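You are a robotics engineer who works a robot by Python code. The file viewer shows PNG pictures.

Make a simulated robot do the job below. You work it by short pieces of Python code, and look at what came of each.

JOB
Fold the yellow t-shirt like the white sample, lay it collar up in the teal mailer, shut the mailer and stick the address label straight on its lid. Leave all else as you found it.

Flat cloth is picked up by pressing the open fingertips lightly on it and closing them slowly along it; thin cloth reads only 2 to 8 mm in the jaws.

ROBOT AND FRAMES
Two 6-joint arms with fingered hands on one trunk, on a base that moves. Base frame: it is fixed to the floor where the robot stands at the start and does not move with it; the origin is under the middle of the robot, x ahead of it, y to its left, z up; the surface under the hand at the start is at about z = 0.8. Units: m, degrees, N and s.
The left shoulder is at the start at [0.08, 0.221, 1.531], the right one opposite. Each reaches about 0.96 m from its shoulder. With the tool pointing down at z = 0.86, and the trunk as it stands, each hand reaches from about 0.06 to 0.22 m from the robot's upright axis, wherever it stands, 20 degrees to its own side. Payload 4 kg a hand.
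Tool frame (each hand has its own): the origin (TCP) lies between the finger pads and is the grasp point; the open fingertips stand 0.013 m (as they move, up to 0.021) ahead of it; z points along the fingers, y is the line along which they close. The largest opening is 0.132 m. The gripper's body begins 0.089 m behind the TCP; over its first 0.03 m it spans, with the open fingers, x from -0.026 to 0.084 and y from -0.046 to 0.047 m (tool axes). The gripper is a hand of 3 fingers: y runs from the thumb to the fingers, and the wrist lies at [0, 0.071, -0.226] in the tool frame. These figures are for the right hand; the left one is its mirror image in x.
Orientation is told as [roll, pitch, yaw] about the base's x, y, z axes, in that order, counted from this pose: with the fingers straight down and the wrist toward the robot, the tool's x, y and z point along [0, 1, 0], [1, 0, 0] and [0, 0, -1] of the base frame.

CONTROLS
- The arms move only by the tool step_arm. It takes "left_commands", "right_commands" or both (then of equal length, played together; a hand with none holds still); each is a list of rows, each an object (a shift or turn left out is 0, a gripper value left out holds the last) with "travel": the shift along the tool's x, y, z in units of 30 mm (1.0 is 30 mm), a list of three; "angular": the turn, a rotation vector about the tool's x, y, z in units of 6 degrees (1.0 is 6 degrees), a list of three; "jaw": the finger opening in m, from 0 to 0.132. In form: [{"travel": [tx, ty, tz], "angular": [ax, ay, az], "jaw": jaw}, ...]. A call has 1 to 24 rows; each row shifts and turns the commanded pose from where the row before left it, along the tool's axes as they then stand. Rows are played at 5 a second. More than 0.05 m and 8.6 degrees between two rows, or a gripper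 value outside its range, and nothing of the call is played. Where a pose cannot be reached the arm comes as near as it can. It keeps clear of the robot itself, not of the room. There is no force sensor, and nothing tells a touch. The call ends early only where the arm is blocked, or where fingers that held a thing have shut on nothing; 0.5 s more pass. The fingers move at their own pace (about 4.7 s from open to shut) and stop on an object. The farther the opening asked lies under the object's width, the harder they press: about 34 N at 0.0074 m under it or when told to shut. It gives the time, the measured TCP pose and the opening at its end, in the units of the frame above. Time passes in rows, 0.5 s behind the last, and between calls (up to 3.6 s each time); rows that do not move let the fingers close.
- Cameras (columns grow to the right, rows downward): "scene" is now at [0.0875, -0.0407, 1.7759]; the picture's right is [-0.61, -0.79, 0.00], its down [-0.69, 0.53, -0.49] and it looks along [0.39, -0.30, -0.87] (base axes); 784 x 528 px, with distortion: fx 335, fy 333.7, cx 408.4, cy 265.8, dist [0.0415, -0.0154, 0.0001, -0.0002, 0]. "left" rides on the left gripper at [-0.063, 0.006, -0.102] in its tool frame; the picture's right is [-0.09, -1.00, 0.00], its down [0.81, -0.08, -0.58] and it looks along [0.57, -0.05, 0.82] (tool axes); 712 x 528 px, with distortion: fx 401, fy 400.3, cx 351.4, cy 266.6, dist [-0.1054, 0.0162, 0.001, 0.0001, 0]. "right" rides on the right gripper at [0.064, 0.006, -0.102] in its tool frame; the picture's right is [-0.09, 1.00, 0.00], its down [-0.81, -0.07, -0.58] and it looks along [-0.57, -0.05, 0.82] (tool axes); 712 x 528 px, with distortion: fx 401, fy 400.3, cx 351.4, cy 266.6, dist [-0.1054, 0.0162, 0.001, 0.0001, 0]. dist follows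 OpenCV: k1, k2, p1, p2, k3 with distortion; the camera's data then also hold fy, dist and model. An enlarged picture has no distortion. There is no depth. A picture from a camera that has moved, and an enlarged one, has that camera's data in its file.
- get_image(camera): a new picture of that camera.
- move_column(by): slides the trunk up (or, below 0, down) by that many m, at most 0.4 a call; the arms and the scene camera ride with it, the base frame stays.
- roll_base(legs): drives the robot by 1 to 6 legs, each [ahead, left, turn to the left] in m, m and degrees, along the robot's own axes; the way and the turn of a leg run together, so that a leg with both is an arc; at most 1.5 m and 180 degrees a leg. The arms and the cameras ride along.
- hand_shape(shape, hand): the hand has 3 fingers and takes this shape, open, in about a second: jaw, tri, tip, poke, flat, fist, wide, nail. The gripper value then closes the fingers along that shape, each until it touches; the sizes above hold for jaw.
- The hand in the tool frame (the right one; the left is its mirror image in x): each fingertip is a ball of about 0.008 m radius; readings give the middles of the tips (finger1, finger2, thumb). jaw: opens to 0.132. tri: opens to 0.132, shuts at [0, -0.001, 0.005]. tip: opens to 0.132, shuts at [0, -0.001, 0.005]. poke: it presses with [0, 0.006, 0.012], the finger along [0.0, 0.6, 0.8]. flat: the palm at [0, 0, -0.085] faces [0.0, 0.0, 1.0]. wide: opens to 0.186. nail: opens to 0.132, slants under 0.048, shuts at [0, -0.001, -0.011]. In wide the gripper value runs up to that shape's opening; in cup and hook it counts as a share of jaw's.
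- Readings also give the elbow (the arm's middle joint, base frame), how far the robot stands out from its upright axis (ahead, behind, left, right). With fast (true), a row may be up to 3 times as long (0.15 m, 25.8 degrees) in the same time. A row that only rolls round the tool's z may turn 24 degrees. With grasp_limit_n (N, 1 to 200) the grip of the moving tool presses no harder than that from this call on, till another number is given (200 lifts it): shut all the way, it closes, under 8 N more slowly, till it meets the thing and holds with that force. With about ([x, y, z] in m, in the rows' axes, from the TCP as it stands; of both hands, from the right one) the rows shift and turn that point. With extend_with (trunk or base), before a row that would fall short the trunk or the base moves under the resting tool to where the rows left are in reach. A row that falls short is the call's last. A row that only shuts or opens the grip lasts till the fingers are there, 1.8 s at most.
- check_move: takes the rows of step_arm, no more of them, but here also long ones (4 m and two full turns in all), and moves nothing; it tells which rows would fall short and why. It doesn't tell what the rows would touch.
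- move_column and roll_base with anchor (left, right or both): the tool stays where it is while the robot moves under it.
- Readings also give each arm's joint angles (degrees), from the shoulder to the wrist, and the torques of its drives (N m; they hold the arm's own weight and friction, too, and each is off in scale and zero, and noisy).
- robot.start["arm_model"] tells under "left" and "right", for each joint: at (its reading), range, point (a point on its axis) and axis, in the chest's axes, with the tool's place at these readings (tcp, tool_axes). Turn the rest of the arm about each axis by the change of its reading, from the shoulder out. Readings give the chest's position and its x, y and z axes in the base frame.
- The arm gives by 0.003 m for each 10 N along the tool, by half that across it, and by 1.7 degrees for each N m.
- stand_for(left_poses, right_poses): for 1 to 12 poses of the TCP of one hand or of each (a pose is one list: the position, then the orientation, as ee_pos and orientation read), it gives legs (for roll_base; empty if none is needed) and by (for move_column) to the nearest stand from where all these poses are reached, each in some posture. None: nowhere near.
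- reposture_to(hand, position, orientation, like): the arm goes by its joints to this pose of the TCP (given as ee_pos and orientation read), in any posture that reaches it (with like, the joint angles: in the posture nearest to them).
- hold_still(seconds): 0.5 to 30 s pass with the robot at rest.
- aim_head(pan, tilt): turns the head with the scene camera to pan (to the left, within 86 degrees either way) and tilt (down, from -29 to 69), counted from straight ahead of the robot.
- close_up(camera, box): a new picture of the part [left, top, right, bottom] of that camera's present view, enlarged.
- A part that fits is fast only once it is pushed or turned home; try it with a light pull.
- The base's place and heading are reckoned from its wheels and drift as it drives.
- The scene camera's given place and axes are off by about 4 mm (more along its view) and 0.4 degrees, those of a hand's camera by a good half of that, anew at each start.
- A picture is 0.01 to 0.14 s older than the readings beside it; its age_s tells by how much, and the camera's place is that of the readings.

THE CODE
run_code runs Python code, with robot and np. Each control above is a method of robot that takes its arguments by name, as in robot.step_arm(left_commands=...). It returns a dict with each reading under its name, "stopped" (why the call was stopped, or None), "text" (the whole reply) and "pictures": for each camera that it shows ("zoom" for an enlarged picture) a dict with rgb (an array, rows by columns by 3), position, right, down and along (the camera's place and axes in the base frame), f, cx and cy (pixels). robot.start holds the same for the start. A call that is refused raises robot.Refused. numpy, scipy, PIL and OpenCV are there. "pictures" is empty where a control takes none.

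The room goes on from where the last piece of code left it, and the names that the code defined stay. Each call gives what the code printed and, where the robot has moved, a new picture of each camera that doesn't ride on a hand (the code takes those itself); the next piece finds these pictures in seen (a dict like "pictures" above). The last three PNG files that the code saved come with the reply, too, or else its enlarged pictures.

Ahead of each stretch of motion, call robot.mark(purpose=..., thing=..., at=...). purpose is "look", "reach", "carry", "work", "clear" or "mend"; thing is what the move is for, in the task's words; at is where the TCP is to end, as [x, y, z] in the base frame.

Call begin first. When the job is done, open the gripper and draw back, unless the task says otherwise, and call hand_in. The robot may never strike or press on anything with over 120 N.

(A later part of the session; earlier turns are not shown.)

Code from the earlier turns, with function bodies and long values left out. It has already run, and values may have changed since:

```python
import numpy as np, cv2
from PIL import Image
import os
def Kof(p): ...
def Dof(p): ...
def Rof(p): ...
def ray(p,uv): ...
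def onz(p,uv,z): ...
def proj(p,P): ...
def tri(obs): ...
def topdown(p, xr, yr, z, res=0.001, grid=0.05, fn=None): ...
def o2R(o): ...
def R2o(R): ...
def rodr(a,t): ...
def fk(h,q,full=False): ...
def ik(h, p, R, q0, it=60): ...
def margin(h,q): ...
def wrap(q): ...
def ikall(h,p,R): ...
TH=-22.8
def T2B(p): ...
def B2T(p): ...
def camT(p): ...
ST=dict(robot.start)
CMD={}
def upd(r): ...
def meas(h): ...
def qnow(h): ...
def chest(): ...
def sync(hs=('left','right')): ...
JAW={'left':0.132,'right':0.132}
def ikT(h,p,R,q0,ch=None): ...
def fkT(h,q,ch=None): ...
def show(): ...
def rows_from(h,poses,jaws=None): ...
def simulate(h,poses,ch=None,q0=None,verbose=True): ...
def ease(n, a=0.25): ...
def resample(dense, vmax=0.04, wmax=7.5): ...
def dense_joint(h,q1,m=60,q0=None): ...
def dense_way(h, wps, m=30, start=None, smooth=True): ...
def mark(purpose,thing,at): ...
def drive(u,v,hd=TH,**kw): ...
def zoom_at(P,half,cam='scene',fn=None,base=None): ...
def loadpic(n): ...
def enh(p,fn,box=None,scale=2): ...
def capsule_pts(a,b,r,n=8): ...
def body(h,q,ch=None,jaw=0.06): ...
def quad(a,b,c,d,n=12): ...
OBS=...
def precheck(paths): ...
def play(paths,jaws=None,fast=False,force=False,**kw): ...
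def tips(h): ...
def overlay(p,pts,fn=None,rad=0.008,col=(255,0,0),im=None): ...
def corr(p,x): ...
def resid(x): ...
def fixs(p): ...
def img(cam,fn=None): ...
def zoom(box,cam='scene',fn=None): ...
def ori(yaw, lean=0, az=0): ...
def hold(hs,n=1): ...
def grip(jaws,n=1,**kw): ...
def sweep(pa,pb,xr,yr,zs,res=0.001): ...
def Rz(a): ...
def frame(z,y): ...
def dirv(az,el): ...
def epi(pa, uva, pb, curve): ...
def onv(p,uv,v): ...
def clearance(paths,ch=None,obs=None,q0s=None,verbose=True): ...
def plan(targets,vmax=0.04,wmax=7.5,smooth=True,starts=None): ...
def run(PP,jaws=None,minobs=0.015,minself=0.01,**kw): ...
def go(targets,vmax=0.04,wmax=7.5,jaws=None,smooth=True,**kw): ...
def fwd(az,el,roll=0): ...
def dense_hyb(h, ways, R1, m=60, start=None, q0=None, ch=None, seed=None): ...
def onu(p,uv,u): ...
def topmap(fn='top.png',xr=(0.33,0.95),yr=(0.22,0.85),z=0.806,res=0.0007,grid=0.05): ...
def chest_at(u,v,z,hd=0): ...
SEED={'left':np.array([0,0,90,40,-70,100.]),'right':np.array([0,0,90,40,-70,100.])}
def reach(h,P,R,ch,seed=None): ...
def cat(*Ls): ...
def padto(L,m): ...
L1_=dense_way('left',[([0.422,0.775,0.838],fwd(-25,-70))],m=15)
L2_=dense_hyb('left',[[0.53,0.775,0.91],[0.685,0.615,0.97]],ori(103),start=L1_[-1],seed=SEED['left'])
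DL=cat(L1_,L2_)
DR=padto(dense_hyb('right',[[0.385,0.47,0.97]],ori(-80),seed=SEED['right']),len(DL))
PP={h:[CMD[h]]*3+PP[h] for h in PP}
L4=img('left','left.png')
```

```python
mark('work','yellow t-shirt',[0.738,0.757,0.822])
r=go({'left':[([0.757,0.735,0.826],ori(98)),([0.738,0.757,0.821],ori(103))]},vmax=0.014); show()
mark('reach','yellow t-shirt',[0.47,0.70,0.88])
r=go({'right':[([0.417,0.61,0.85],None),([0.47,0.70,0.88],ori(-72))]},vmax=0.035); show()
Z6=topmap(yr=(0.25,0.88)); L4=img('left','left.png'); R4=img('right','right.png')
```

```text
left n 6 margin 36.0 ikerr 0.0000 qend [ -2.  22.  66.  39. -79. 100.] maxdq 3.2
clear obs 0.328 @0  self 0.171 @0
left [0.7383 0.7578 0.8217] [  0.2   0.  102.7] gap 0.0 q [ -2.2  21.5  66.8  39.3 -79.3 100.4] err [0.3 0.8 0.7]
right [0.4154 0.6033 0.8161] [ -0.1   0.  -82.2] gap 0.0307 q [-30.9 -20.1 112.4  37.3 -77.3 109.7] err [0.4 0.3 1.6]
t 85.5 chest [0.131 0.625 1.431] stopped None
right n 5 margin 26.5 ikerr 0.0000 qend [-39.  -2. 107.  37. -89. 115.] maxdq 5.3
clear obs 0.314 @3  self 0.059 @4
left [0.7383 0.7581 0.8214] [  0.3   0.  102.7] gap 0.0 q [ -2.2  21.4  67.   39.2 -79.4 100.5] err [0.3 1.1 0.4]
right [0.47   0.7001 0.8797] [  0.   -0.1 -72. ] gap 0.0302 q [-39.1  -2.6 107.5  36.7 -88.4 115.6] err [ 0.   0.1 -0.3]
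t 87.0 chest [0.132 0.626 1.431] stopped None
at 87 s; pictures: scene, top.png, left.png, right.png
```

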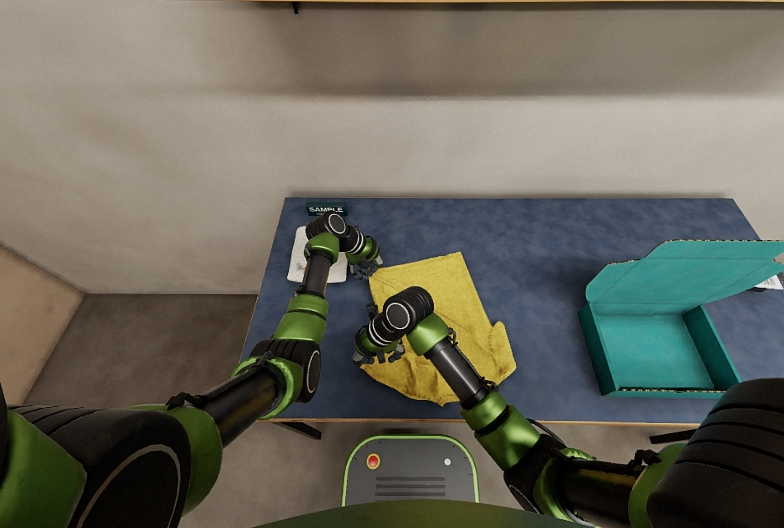

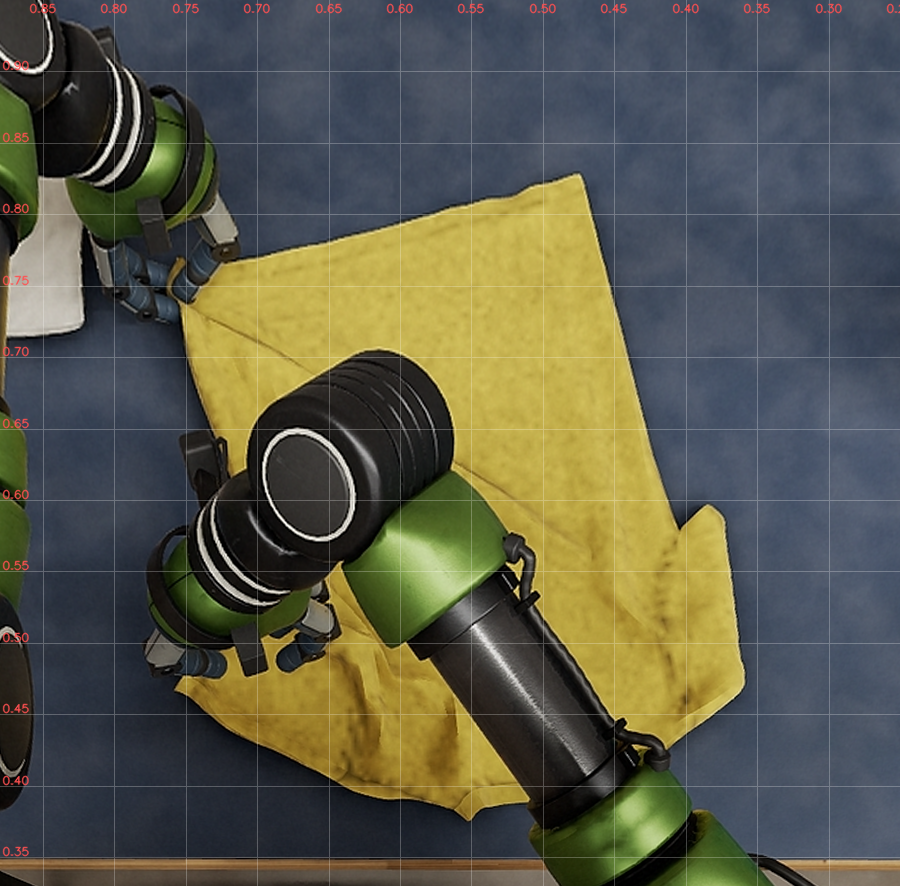

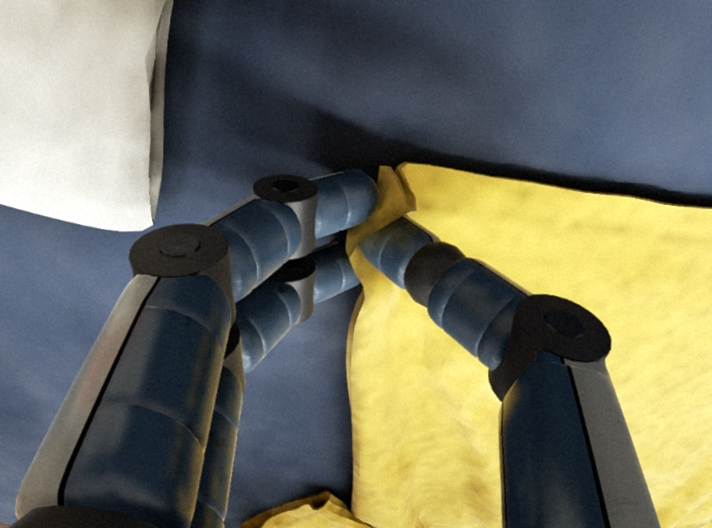

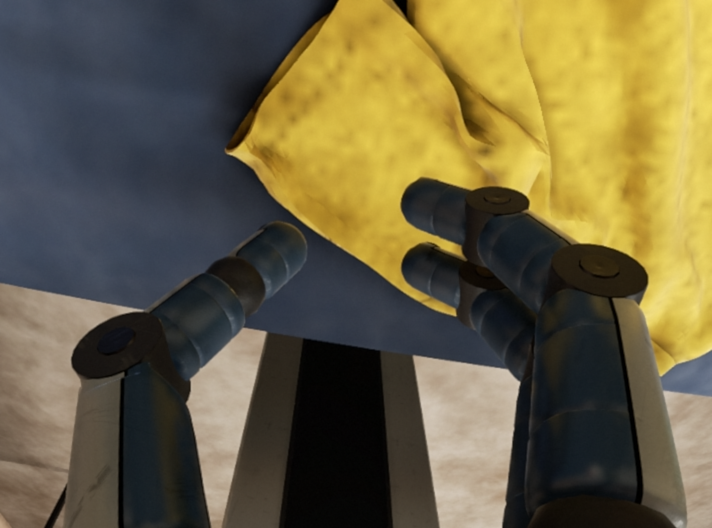

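```python
print(tri([(R4,(227,151)),(Z6,proj(Z6,[0.467,0.757,0.806])[0])]), onz(R4,[(227,151),(280,65),(338,2)],0.807))
AL=15.5;O=np.array([0.378,0.505])
def sh(a,l,z): 
    c,s=np.cos(np.radians(AL)),np.sin(np.radians(AL)); return np.array([O[0]+a*c-l*s,O[1]+a*s+l*c,z])
def unsh(P):
    c,s=np.cos(np.radians(AL)),np.sin(np.radians(AL)); d=np.array(P)[:2]-O; return np.round([d[0]*c+d[1]*s,-d[0]*s+d[1]*c],3)
PP=plan({'right':[([0.482,0.737,0.845],ori(-108)),([0.481,0.737,0.8145],ori(-112))]},vmax=0.02)
mark('reach','yellow t-shirt',[0.481,0.737,0.8145])
r=run(PP,jaws={'right':0.036}); show()
R4=img('right','right.png')
```

```text
(array([0.46539053, 0.75535189, 0.81145292]), [array([-1.9, -0.5]), array([0.8, 0.1])]) [[0.46356587 0.75555339 0.807     ]
 [0.5042215  0.73688458 0.807     ]
 [0.53123666 0.7187327  0.807     ]]
right n 8 margin 16.9 ikerr 0.0000 qend [-47.  -3.  97.  16. -57. 155.] maxdq 7.6
clear obs 0.315 @0  self 0.035 @4
left [0.7379 0.758  0.8216] [  0.2   0.  102.7] gap 0.0 q [ -2.2  21.5  66.8  39.3 -79.3 100.5] err [-0.1  1.   0.6]
right [0.4817 0.7375 0.8156] [ 3.000e-01 -1.000e-01 -1.122e+02] gap 0.0371 q [-47.7  -3.   97.2  14.9 -56.8 155.9] err [0.7 0.5 1.1]
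t 89.0 chest [0.131 0.625 1.431] stopped None
at 89 s; pictures: scene, right.png
```

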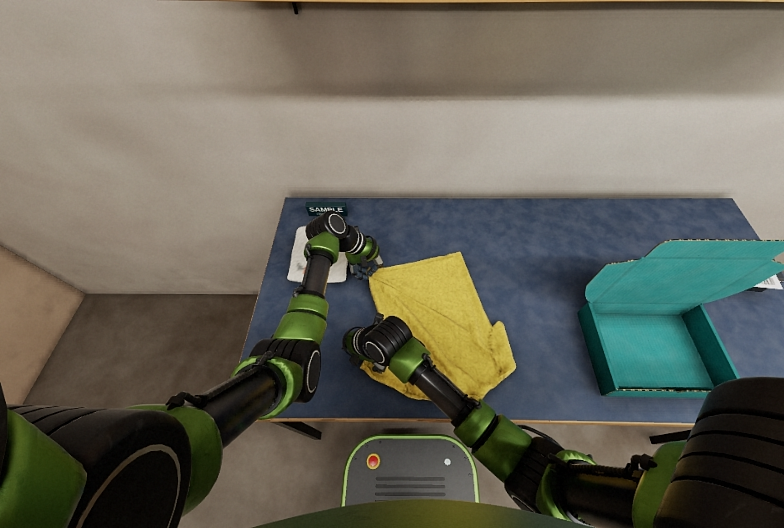

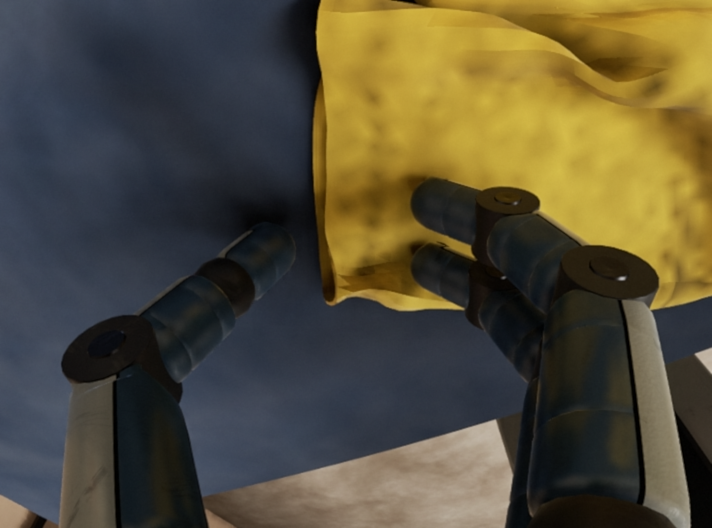

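```python
r=grip({'right':0.0},2,grasp_limit_n=15); print(ST['right_fingertips'],ST['right_finger_gap'])
R4=img('right','right.png')
print(unsh(CMD['right'][0]),unsh(CMD['left'][0]))
T={'right':[(sh(0.13,0.192,0.85),ori(-100)),(sh(0.108,0.15,0.893),ori(-90)),(sh(0.10,0.085,0.91),ori(-80)),(sh(0.097,0.02,0.883),ori(-72)),(sh(0.097,-0.012,0.832),ori(-66))],
   'left':[(sh(0.412,0.142,0.838),ori(104)),(sh(0.41,0.12,0.86),ori(105)),(sh(0.41,0.09,0.867),ori(105)),(sh(0.41,0.055,0.853),ori(105)),(sh(0.41,0.037,0.826),ori(105))]}
PP=plan(T,vmax=0.02,wmax=5); clearance(PP); print(precheck(PP))
```

```text
[[0.0115, 0.0091, 0.0055], [-0.0122, 0.0098, 0.0055], [0.0004, -0.0039, 0.0055]] 0.0
[0.161 0.196] [0.414 0.147]
left n 19 margin 34.2 ikerr 0.0000 qend [-13.  29.  55.  38. -68. 109.] maxdq 2.6
right n 19 margin 10.5 ikerr 0.0000 qend [  -9.  -13.  109.   40. -104.   83.] maxdq 5.2
clear obs 0.228 @18  self 0.046 @2
True
at 92 s; pictures: scene, right.png
```

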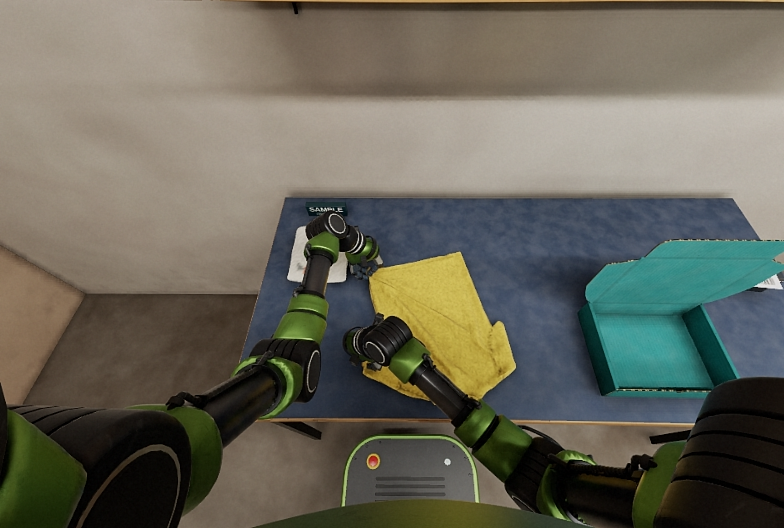

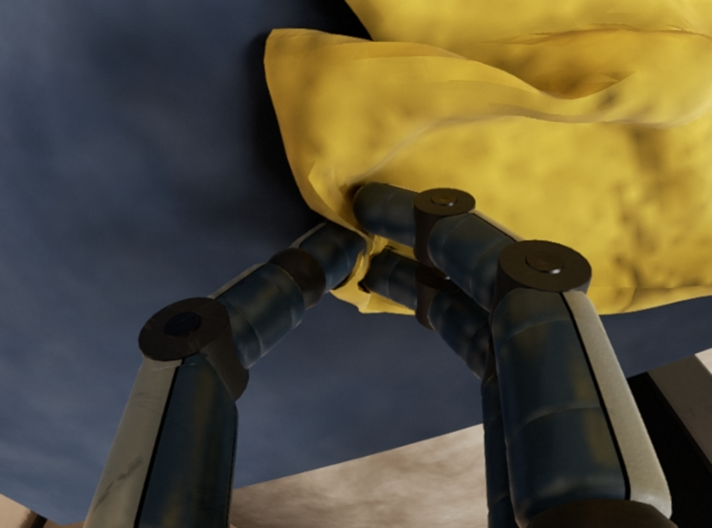

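```python
mark('work','yellow t-shirt',sh(0.097,-0.012,0.832))
r=run(PP); show()
def shmap(fn='top.png',z=0.808,res=0.0006,ar=(-0.05,0.48),lr=(-0.27,0.27),p=None):
    if p is None:
        b=img('scene'); uv=proj(b,[sh(a,l,z) for a in ar for l in lr]); lo=np.maximum(uv.min(0)-2,0);hi=np.minimum(uv.max(0)+2,[784,528])
        p=zoom([lo[0],lo[1],hi[0],hi[1]])
    q=dict(p);Rs=Rz(-AL)
    q['position']=Rs@(p['position']-np.r_[O,0])
    for k in('right','down','along'): q[k]=Rs@p[k]
    im=topdown(q,ar,lr,z,res,0.05)
    for l in(-0.09,0.09):
        c=int((lr[1]-l)/res)
        for r_ in range(0,im.shape[0],16): cv2.line(im,(c,r_),(c,r_+5),(255,0,0),1)
    Image.fromarray(im).save(fn); return p
Z6=shmap(); L4=img('left','left.png'); R4=img('right','right.png')
```

```text
left n 19 margin 34.2 ikerr 0.0000 qend [-13.  29.  55.  38. -68. 109.] maxdq 2.6
right n 19 margin 10.5 ikerr 0.0000 qend [  -9.  -13.  109.   40. -104.   83.] maxdq 5.2
clear obs 0.228 @18  self 0.046 @2
left [0.7634 0.6507 0.8258] [1.000e-01 1.000e-01 1.047e+02] gap 0.0 q [-13.4  28.4  56.7  37.8 -68.5 108.9] err [ 0.2  0.5 -0.2]
right [0.4753 0.5199 0.8312] [ -0.1   0.1 -66.2] gap 0.0 q [  -9.7  -13.   109.4   40.1 -103.9   83.3] err [ 0.6  0.5 -0.8]
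t 96.6 chest [0.132 0.625 1.431] stopped None
at 97 s; pictures: scene, top.png, left.png, right.png
```

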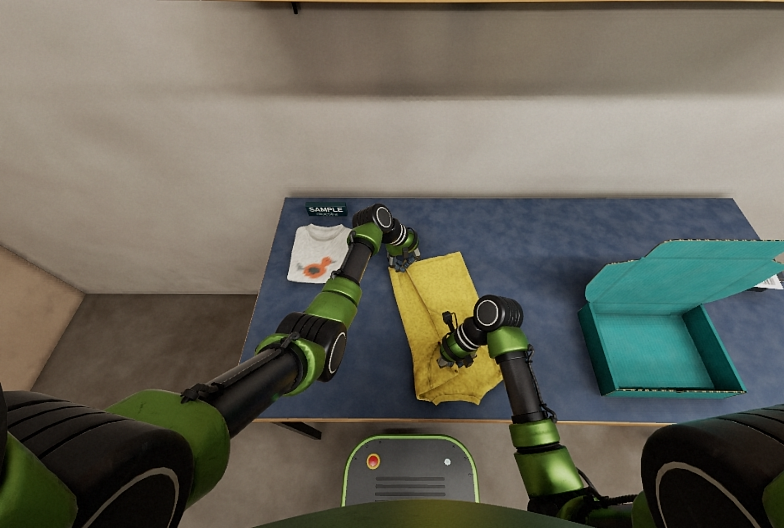

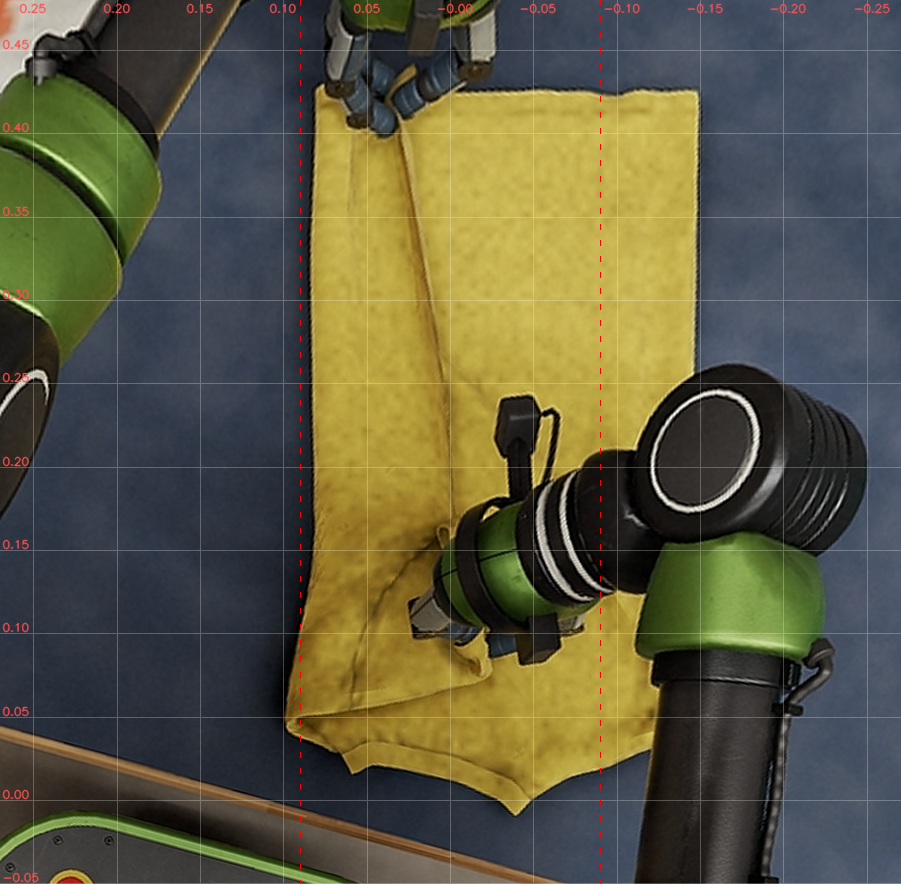

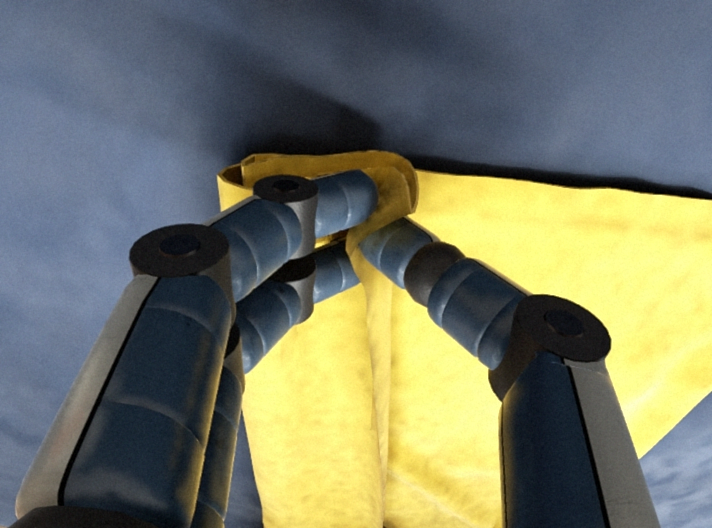

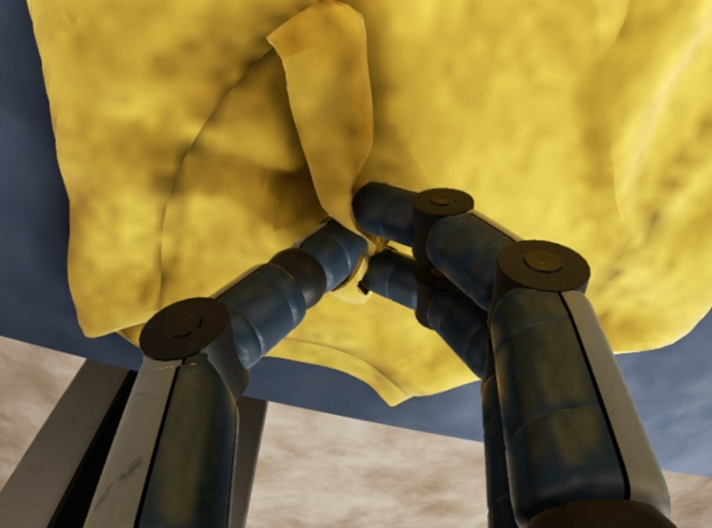

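```python
azL=AL+90   # toward the left fold line
T={'right':[(sh(0.097,-0.014,0.830),ori(-70,32,azL))],'left':[(sh(0.41,0.052,0.828),ori(105,28,azL))]}
PP=plan(T,vmax=0.02,wmax=7); clearance(PP); print(precheck(PP))
mark('work','yellow t-shirt',sh(0.097,-0.014,0.83))
r=run(PP); show()
Z6=shmap(); L4=img('left','left.png'); R4=img('right','right.png')
```

```text
left n 6 margin 29.6 ikerr 0.0000 qend [-22.  43.  32.  11. -68. 123.] maxdq 6.7
right n 6 margin -0.3 ikerr 0.0000 qend [  10.   -8.   92.   67. -115.   72.] maxdq 5.6
clear obs 0.119 @5  self 0.179 @0
True
left n 6 margin 29.6 ikerr 0.0000 qend [-22.  43.  32.  11. -68. 123.] maxdq 6.7
right n 6 margin -0.3 ikerr 0.0000 qend [  10.   -8.   92.   67. -115.   72.] maxdq 5.6
clear obs 0.119 @5  self 0.179 @0
left [0.7599 0.665  0.8276] [  0.4 -28.1 104.9] gap 0.0 q [-21.7  42.4  33.8  10.4 -69.5 123.7] err [ 0.7  0.3 -0.4]
right [0.4756 0.5183 0.8297] [  2.9  31.9 -69.2] gap 0.0 q [  10.3   -8.1   92.7   67.1 -115.1   72.1] err [ 0.4  0.9 -0.3]
t 98.3 chest [0.132 0.624 1.431] stopped None
at 98 s; pictures: scene, top.png, left.png, right.png
```

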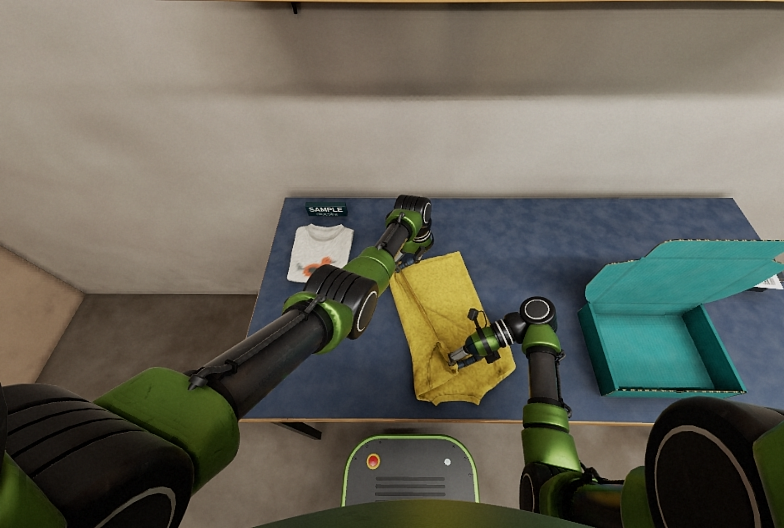

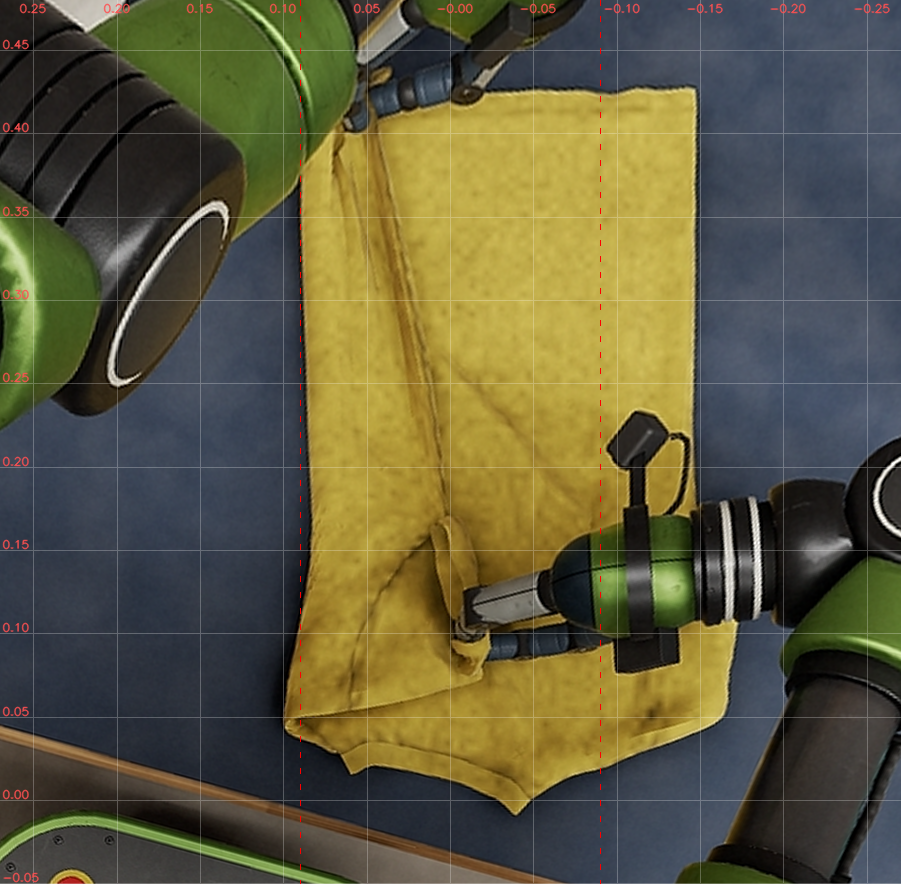

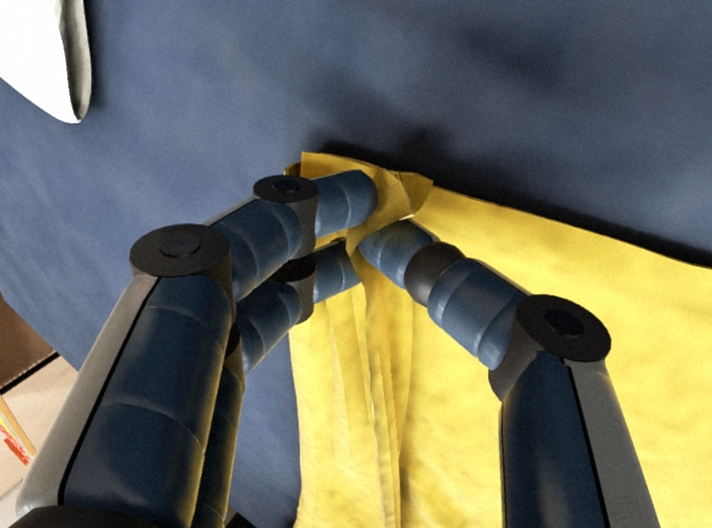

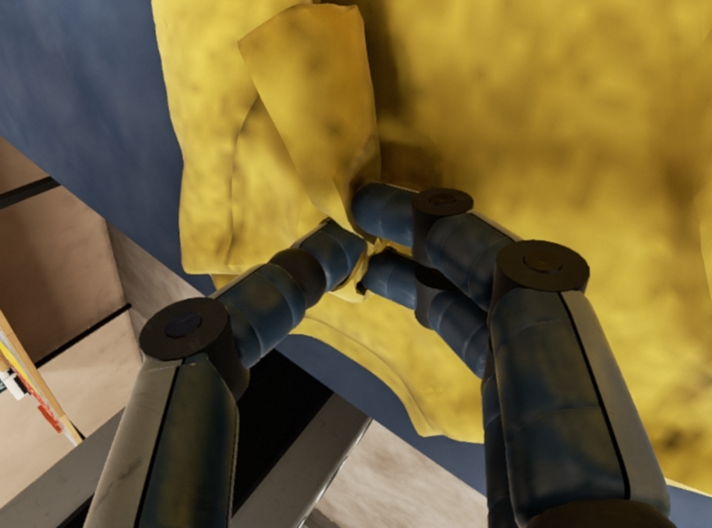

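```python
T={'right':[(sh(0.107,-0.05,0.833),ori(-74,26,azL)),(sh(0.13,-0.075,0.88),ori(-85,10,azL))],'left':[(sh(0.41,0.02,0.832),ori(105,26,azL)),(sh(0.36,0.03,0.89),ori(105,10,azL))]}
PP=plan(T,vmax=0.02,wmax=7); PP={h:[CMD[h]]*3+PP[h] for h in PP}
mark('clear','yellow t-shirt',sh(0.13,-0.075,0.88))
r=run(PP,jaws={'left':0.018,'right':0.018}); show()
Z6=shmap(); L4=img('left','left.png'); R4=img('right','right.png')
```

```text
left n 11 margin 15.0 ikerr 0.0000 qend [-20.  25.  75.  24. -82. 126.] maxdq 19.4
right n 11 margin -0.5 ikerr 0.0000 qend [   8.   -7.  109.   51. -109.   93.] maxdq 4.6
clear obs 0.101 @5  self 0.133 @10
left [0.7175 0.6301 0.8895] [ 1.000e-01 -1.000e+01  1.049e+02] gap 0.0197 q [-20.5  24.3  75.4  24.4 -82.  125.7] err [ 0.6 -0.  -0.5]
right [0.524  0.4684 0.8793] [ -1.9   9.9 -85.3] gap 0.0165 q [   7.6   -7.4  109.8   51.6 -108.5   93. ] err [ 0.7  0.9 -0.7]
t 101.7 chest [0.132 0.624 1.431] stopped None
at 102 s; pictures: scene, top.png, left.png, right.png
```

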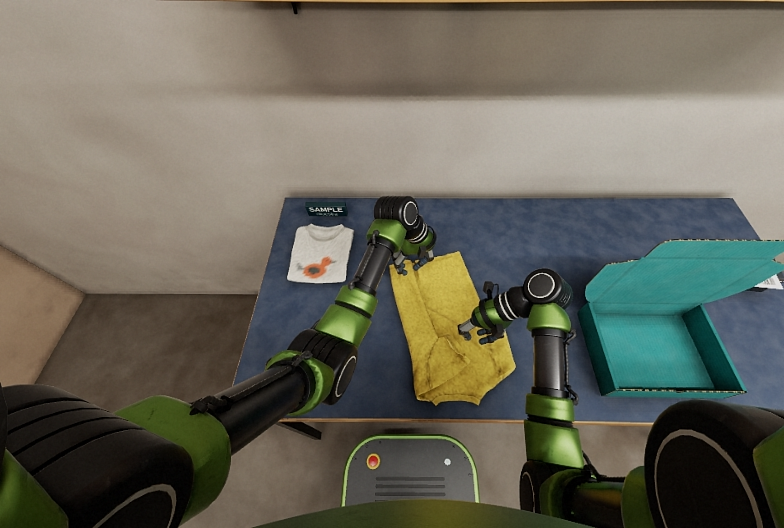

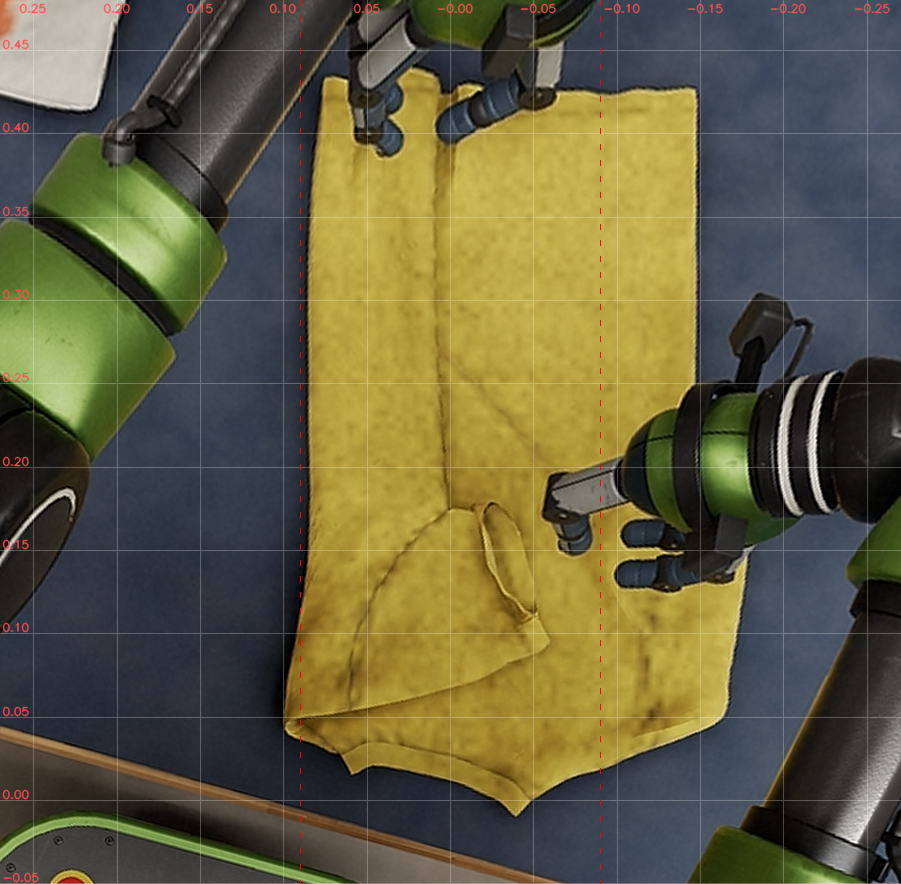

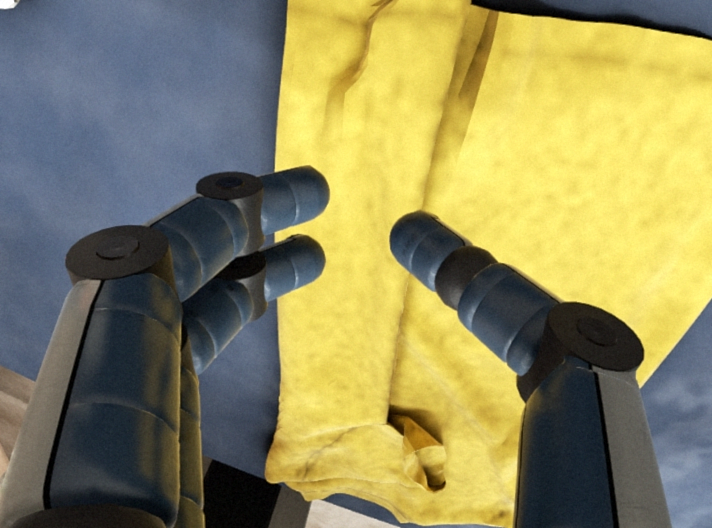

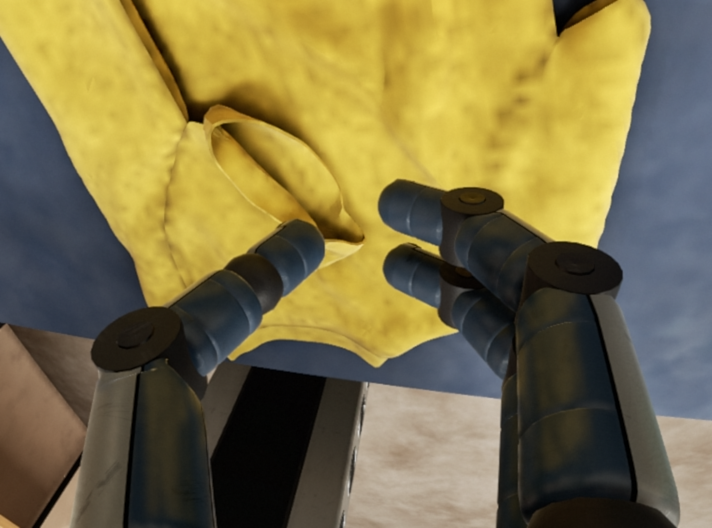

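```python
def to_now(P,R,chN):
    # pose given for the future chest chN -> same robot-relative pose for the present chest
    c,C=chest();c2,C2=chN
    return c+C@(C2.T@(np.array(P)-c2)),C@C2.T@R
def drive_clear(ch0,ch1,qs,obs=None):
    obs=OBS if obs is None else obs;m=9
    a0=np.degrees(np.arctan2(ch0[1][1,0],ch0[1][0,0]));a1=np.degrees(np.arctan2(ch1[1][1,0],ch1[1][0,0]))
    for t in np.linspace(0,1,12):
        ch=(ch0[0]+(ch1[0]-ch0[0])*t,Rz(a0+(a1-a0)*t))
        for h in qs:
            B=body(h,qs[h],ch,JAW[h]);m=min(m,(np.linalg.norm(B[0][:,None]-obs[None],axis=2)-B[1][:,None]).min())
    return m
BP=sh(-0.255,-0.125,0);HD=17.5;print(BP)
chN=chest_at(BP[0],BP[1],chest()[0][2],HD)
hl=to_now(sh(0.075,-0.157,0.875),ori(105.5),chN);hr=to_now(sh(0.405,-0.139,0.875),ori(-74.5),chN)
print(hl[0],hr[0])
T={'left':[([0.60,0.66,0.89],ori(96,4,azL)),hl],'right':[([0.68,0.47,0.885],ori(-89,4,azL)),hr]}
PP=plan(T,vmax=0.04); c=clearance(PP); print(precheck(PP)); print(drive_clear(chest(),chN,c['q']))
```

```text
[0.16567903 0.31640041 0.        ]
[0.45663313 0.57853892 0.87425711] [0.78704684 0.58562824 0.87353393]
left n 10 margin 25.0 ikerr 0.0000 qend [-38.  -9. 113.  32. -79. 127.] maxdq 6.3
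right n 10 margin 6.9 ikerr 0.0000 qend [-11.  35.  54.  39. -81.  99.] maxdq 7.1
clear obs 0.121 @1  self 0.071 @9
True
0.0701005129845309
at 102 s; pictures: scene
```

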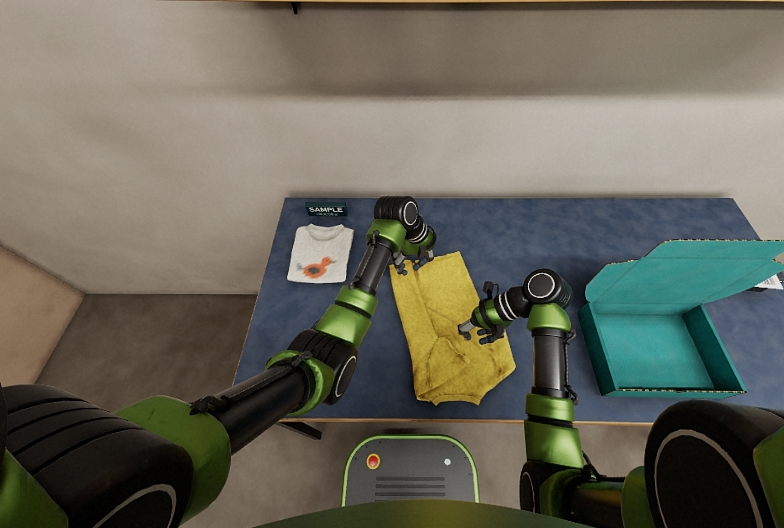

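```python
mark('reach','yellow t-shirt',sh(0.405,-0.139,0.875))
r=run(PP,jaws={'left':0.036,'right':0.034})
r=drive(BP[0],BP[1],TH+HD); show()
Z6=shmap(); L4=img('left','left.png'); R4=img('right','right.png')
```

```text
left n 10 margin 25.0 ikerr 0.0000 qend [-38.  -9. 113.  32. -79. 127.] maxdq 6.3
right n 10 margin 6.9 ikerr 0.0000 qend [-11.  35.  54.  39. -81.  99.] maxdq 7.1
clear obs 0.121 @1  self 0.071 @9
base [0.1638 0.3129 0.    ] -5.3 None
left [0.4895 0.3698 0.8742] [1.000e-01 1.000e-01 1.053e+02] gap 0.0371 q [-38.4  -9.5 113.4  31.8 -79.4 127.2] err [0. 0. 0.]
right [0.8025 0.4763 0.8729] [ -0.2  -0.2 -74.3] gap 0.0322 q [-11.   34.6  54.4  39.4 -81.1  99.3] err [0. 0. 0.]
t 106.5 chest [0.166 0.317 1.431] stopped None
at 107 s; pictures: scene, top.png, left.png, right.png
```

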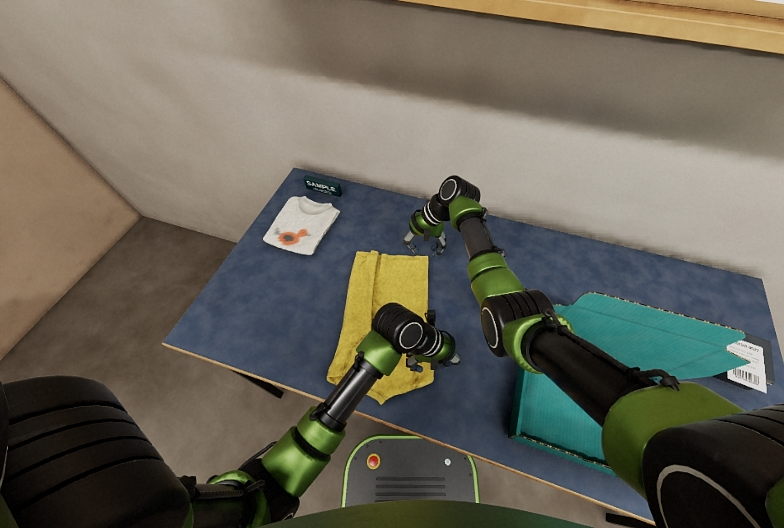

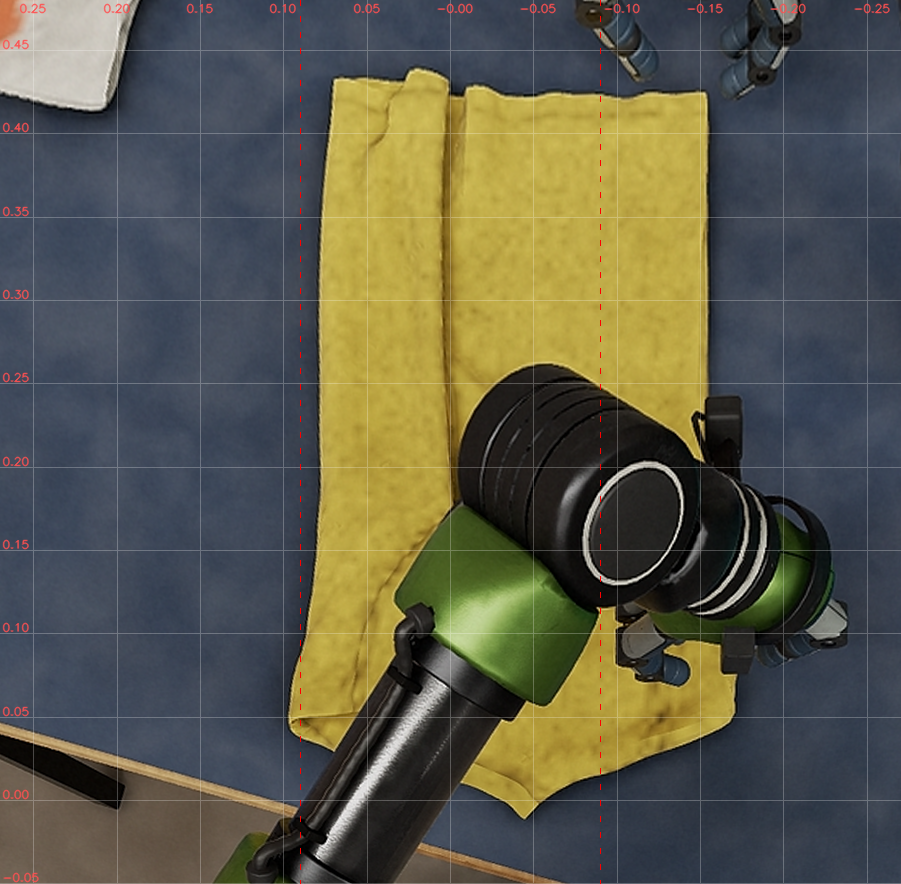

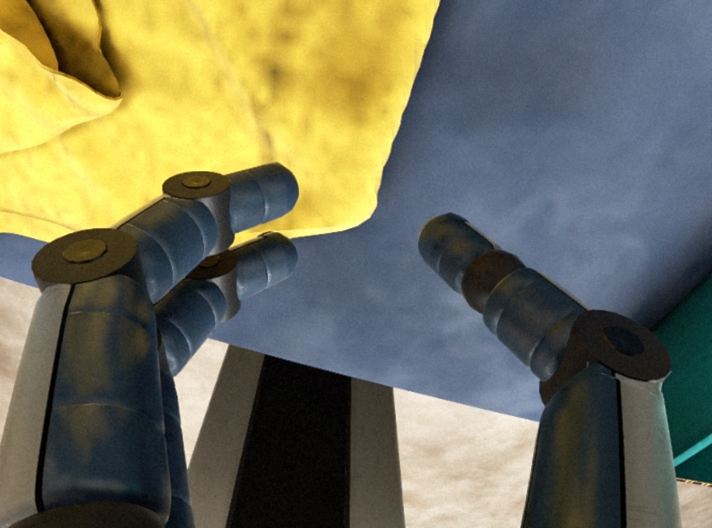

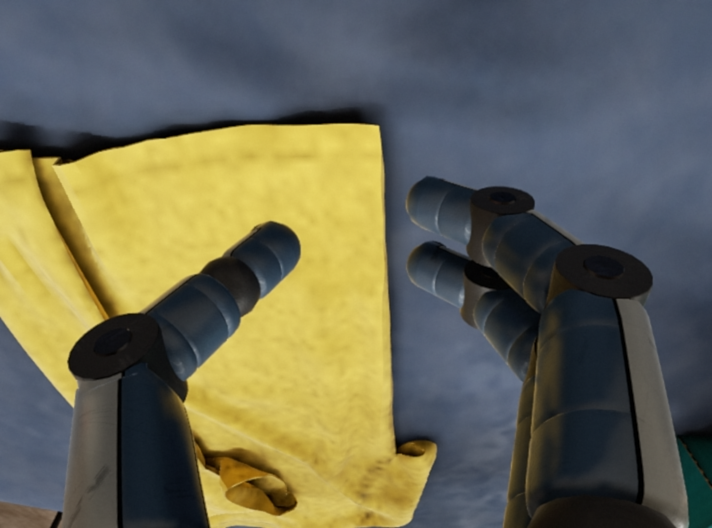

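```python
O=sh(-0.002,-0.005,0)[:2]
print(unsh(onz(R4,(379,126),0.807)),unsh(onz(L4,(376,215),0.808)),unsh(onz(L4,(420,70),0.808)))
mark('reach','yellow t-shirt',sh(0.408,-0.142,0.8145))
r=go({'right':[(sh(0.408,-0.143,0.835),None),(sh(0.408,-0.142,0.8145),None)],'left':[(sh(0.08,-0.16,0.835),ori(101)),(sh(0.08,-0.159,0.8145),ori(100))]},vmax=0.018,jaws={'right':0.032}); show()
L4=img('left','left.png'); R4=img('right','right.png')
r=grip({'left':0.0,'right':0.0},2,grasp_limit_n=15); print(ST['left_fingertips'],ST['left_finger_gap'],ST['right_fingertips'],ST['right_finger_gap'])
L5=img('left'); R5=img('right')
Image.fromarray(np.r_[np.c_[L4['rgb'].transpose(0,2,1),R4['rgb'].transpose(0,2,1)].transpose(0,2,1),np.c_[L5['rgb'].transpose(0,2,1),R5['rgb'].transpose(0,2,1)].transpose(0,2,1)]).save('a.png'); os.remove('left.png'); os.remove('right.png')
```

```text
[ 0.42  -0.149] [ 0.049 -0.168] [ 0.114 -0.178]
left n 4 margin 36.5 ikerr 0.0000 qend [-37.  -8. 101.  35. -75. 116.] maxdq 3.5
right n 4 margin 30.8 ikerr 0.0000 qend [-10.  41.  33.  42. -70.  89.] maxdq 6.0
clear obs 0.067 @1  self 0.079 @0
left [0.4976 0.3658 0.8169] [ -0.1  -0.3 100. ] gap 0.0374 q [-37.6  -7.8 102.3  34.9 -74.9 116.6] err [ 0.6 -2.   2.4]
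right [0.8096 0.47   0.8159] [ -0.1   0.1 -74.3] gap 0.0304 q [-10.3  39.7  35.3  41.8 -70.9  89.3] err [ 1.1 -1.9  1.4]
t 107.9 chest [0.165 0.314 1.431] stopped None
[[-0.0118, 0.0095, 0.0037], [0.0123, 0.0101, 0.0059], [-0.0006, -0.003, 0.005]] 0.0 [[0.0125, 0.0038, 0.0051], [-0.0116, 0.004, 0.0067], [0.0002, -0.0064, 0.0045]] 0.0
at 111 s; pictures: scene, a.png
```

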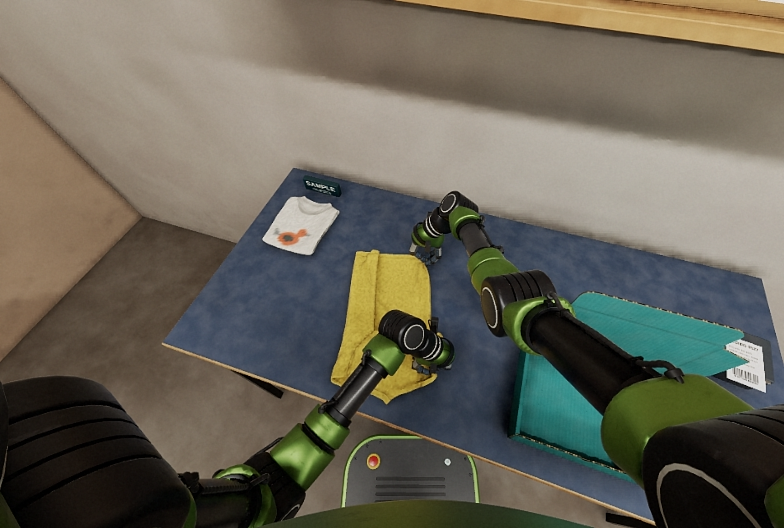

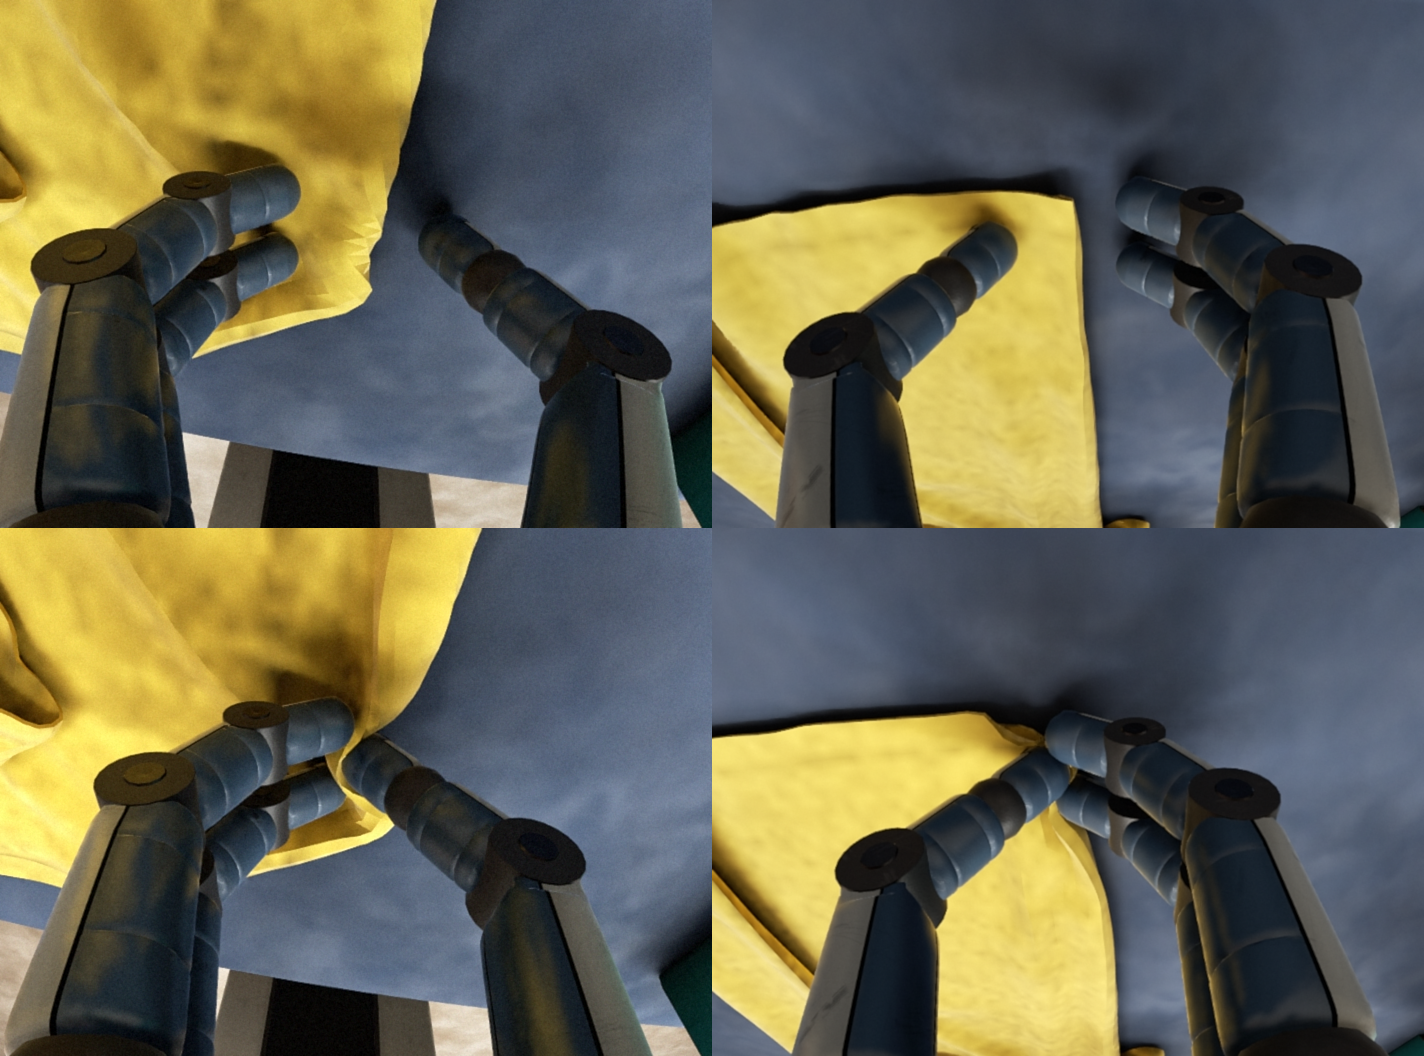

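```python
Z6=shmap(); zoom([270,140,470,288],'right','a.png')
```

```text
at 111 s; pictures: top.png, a.png
```

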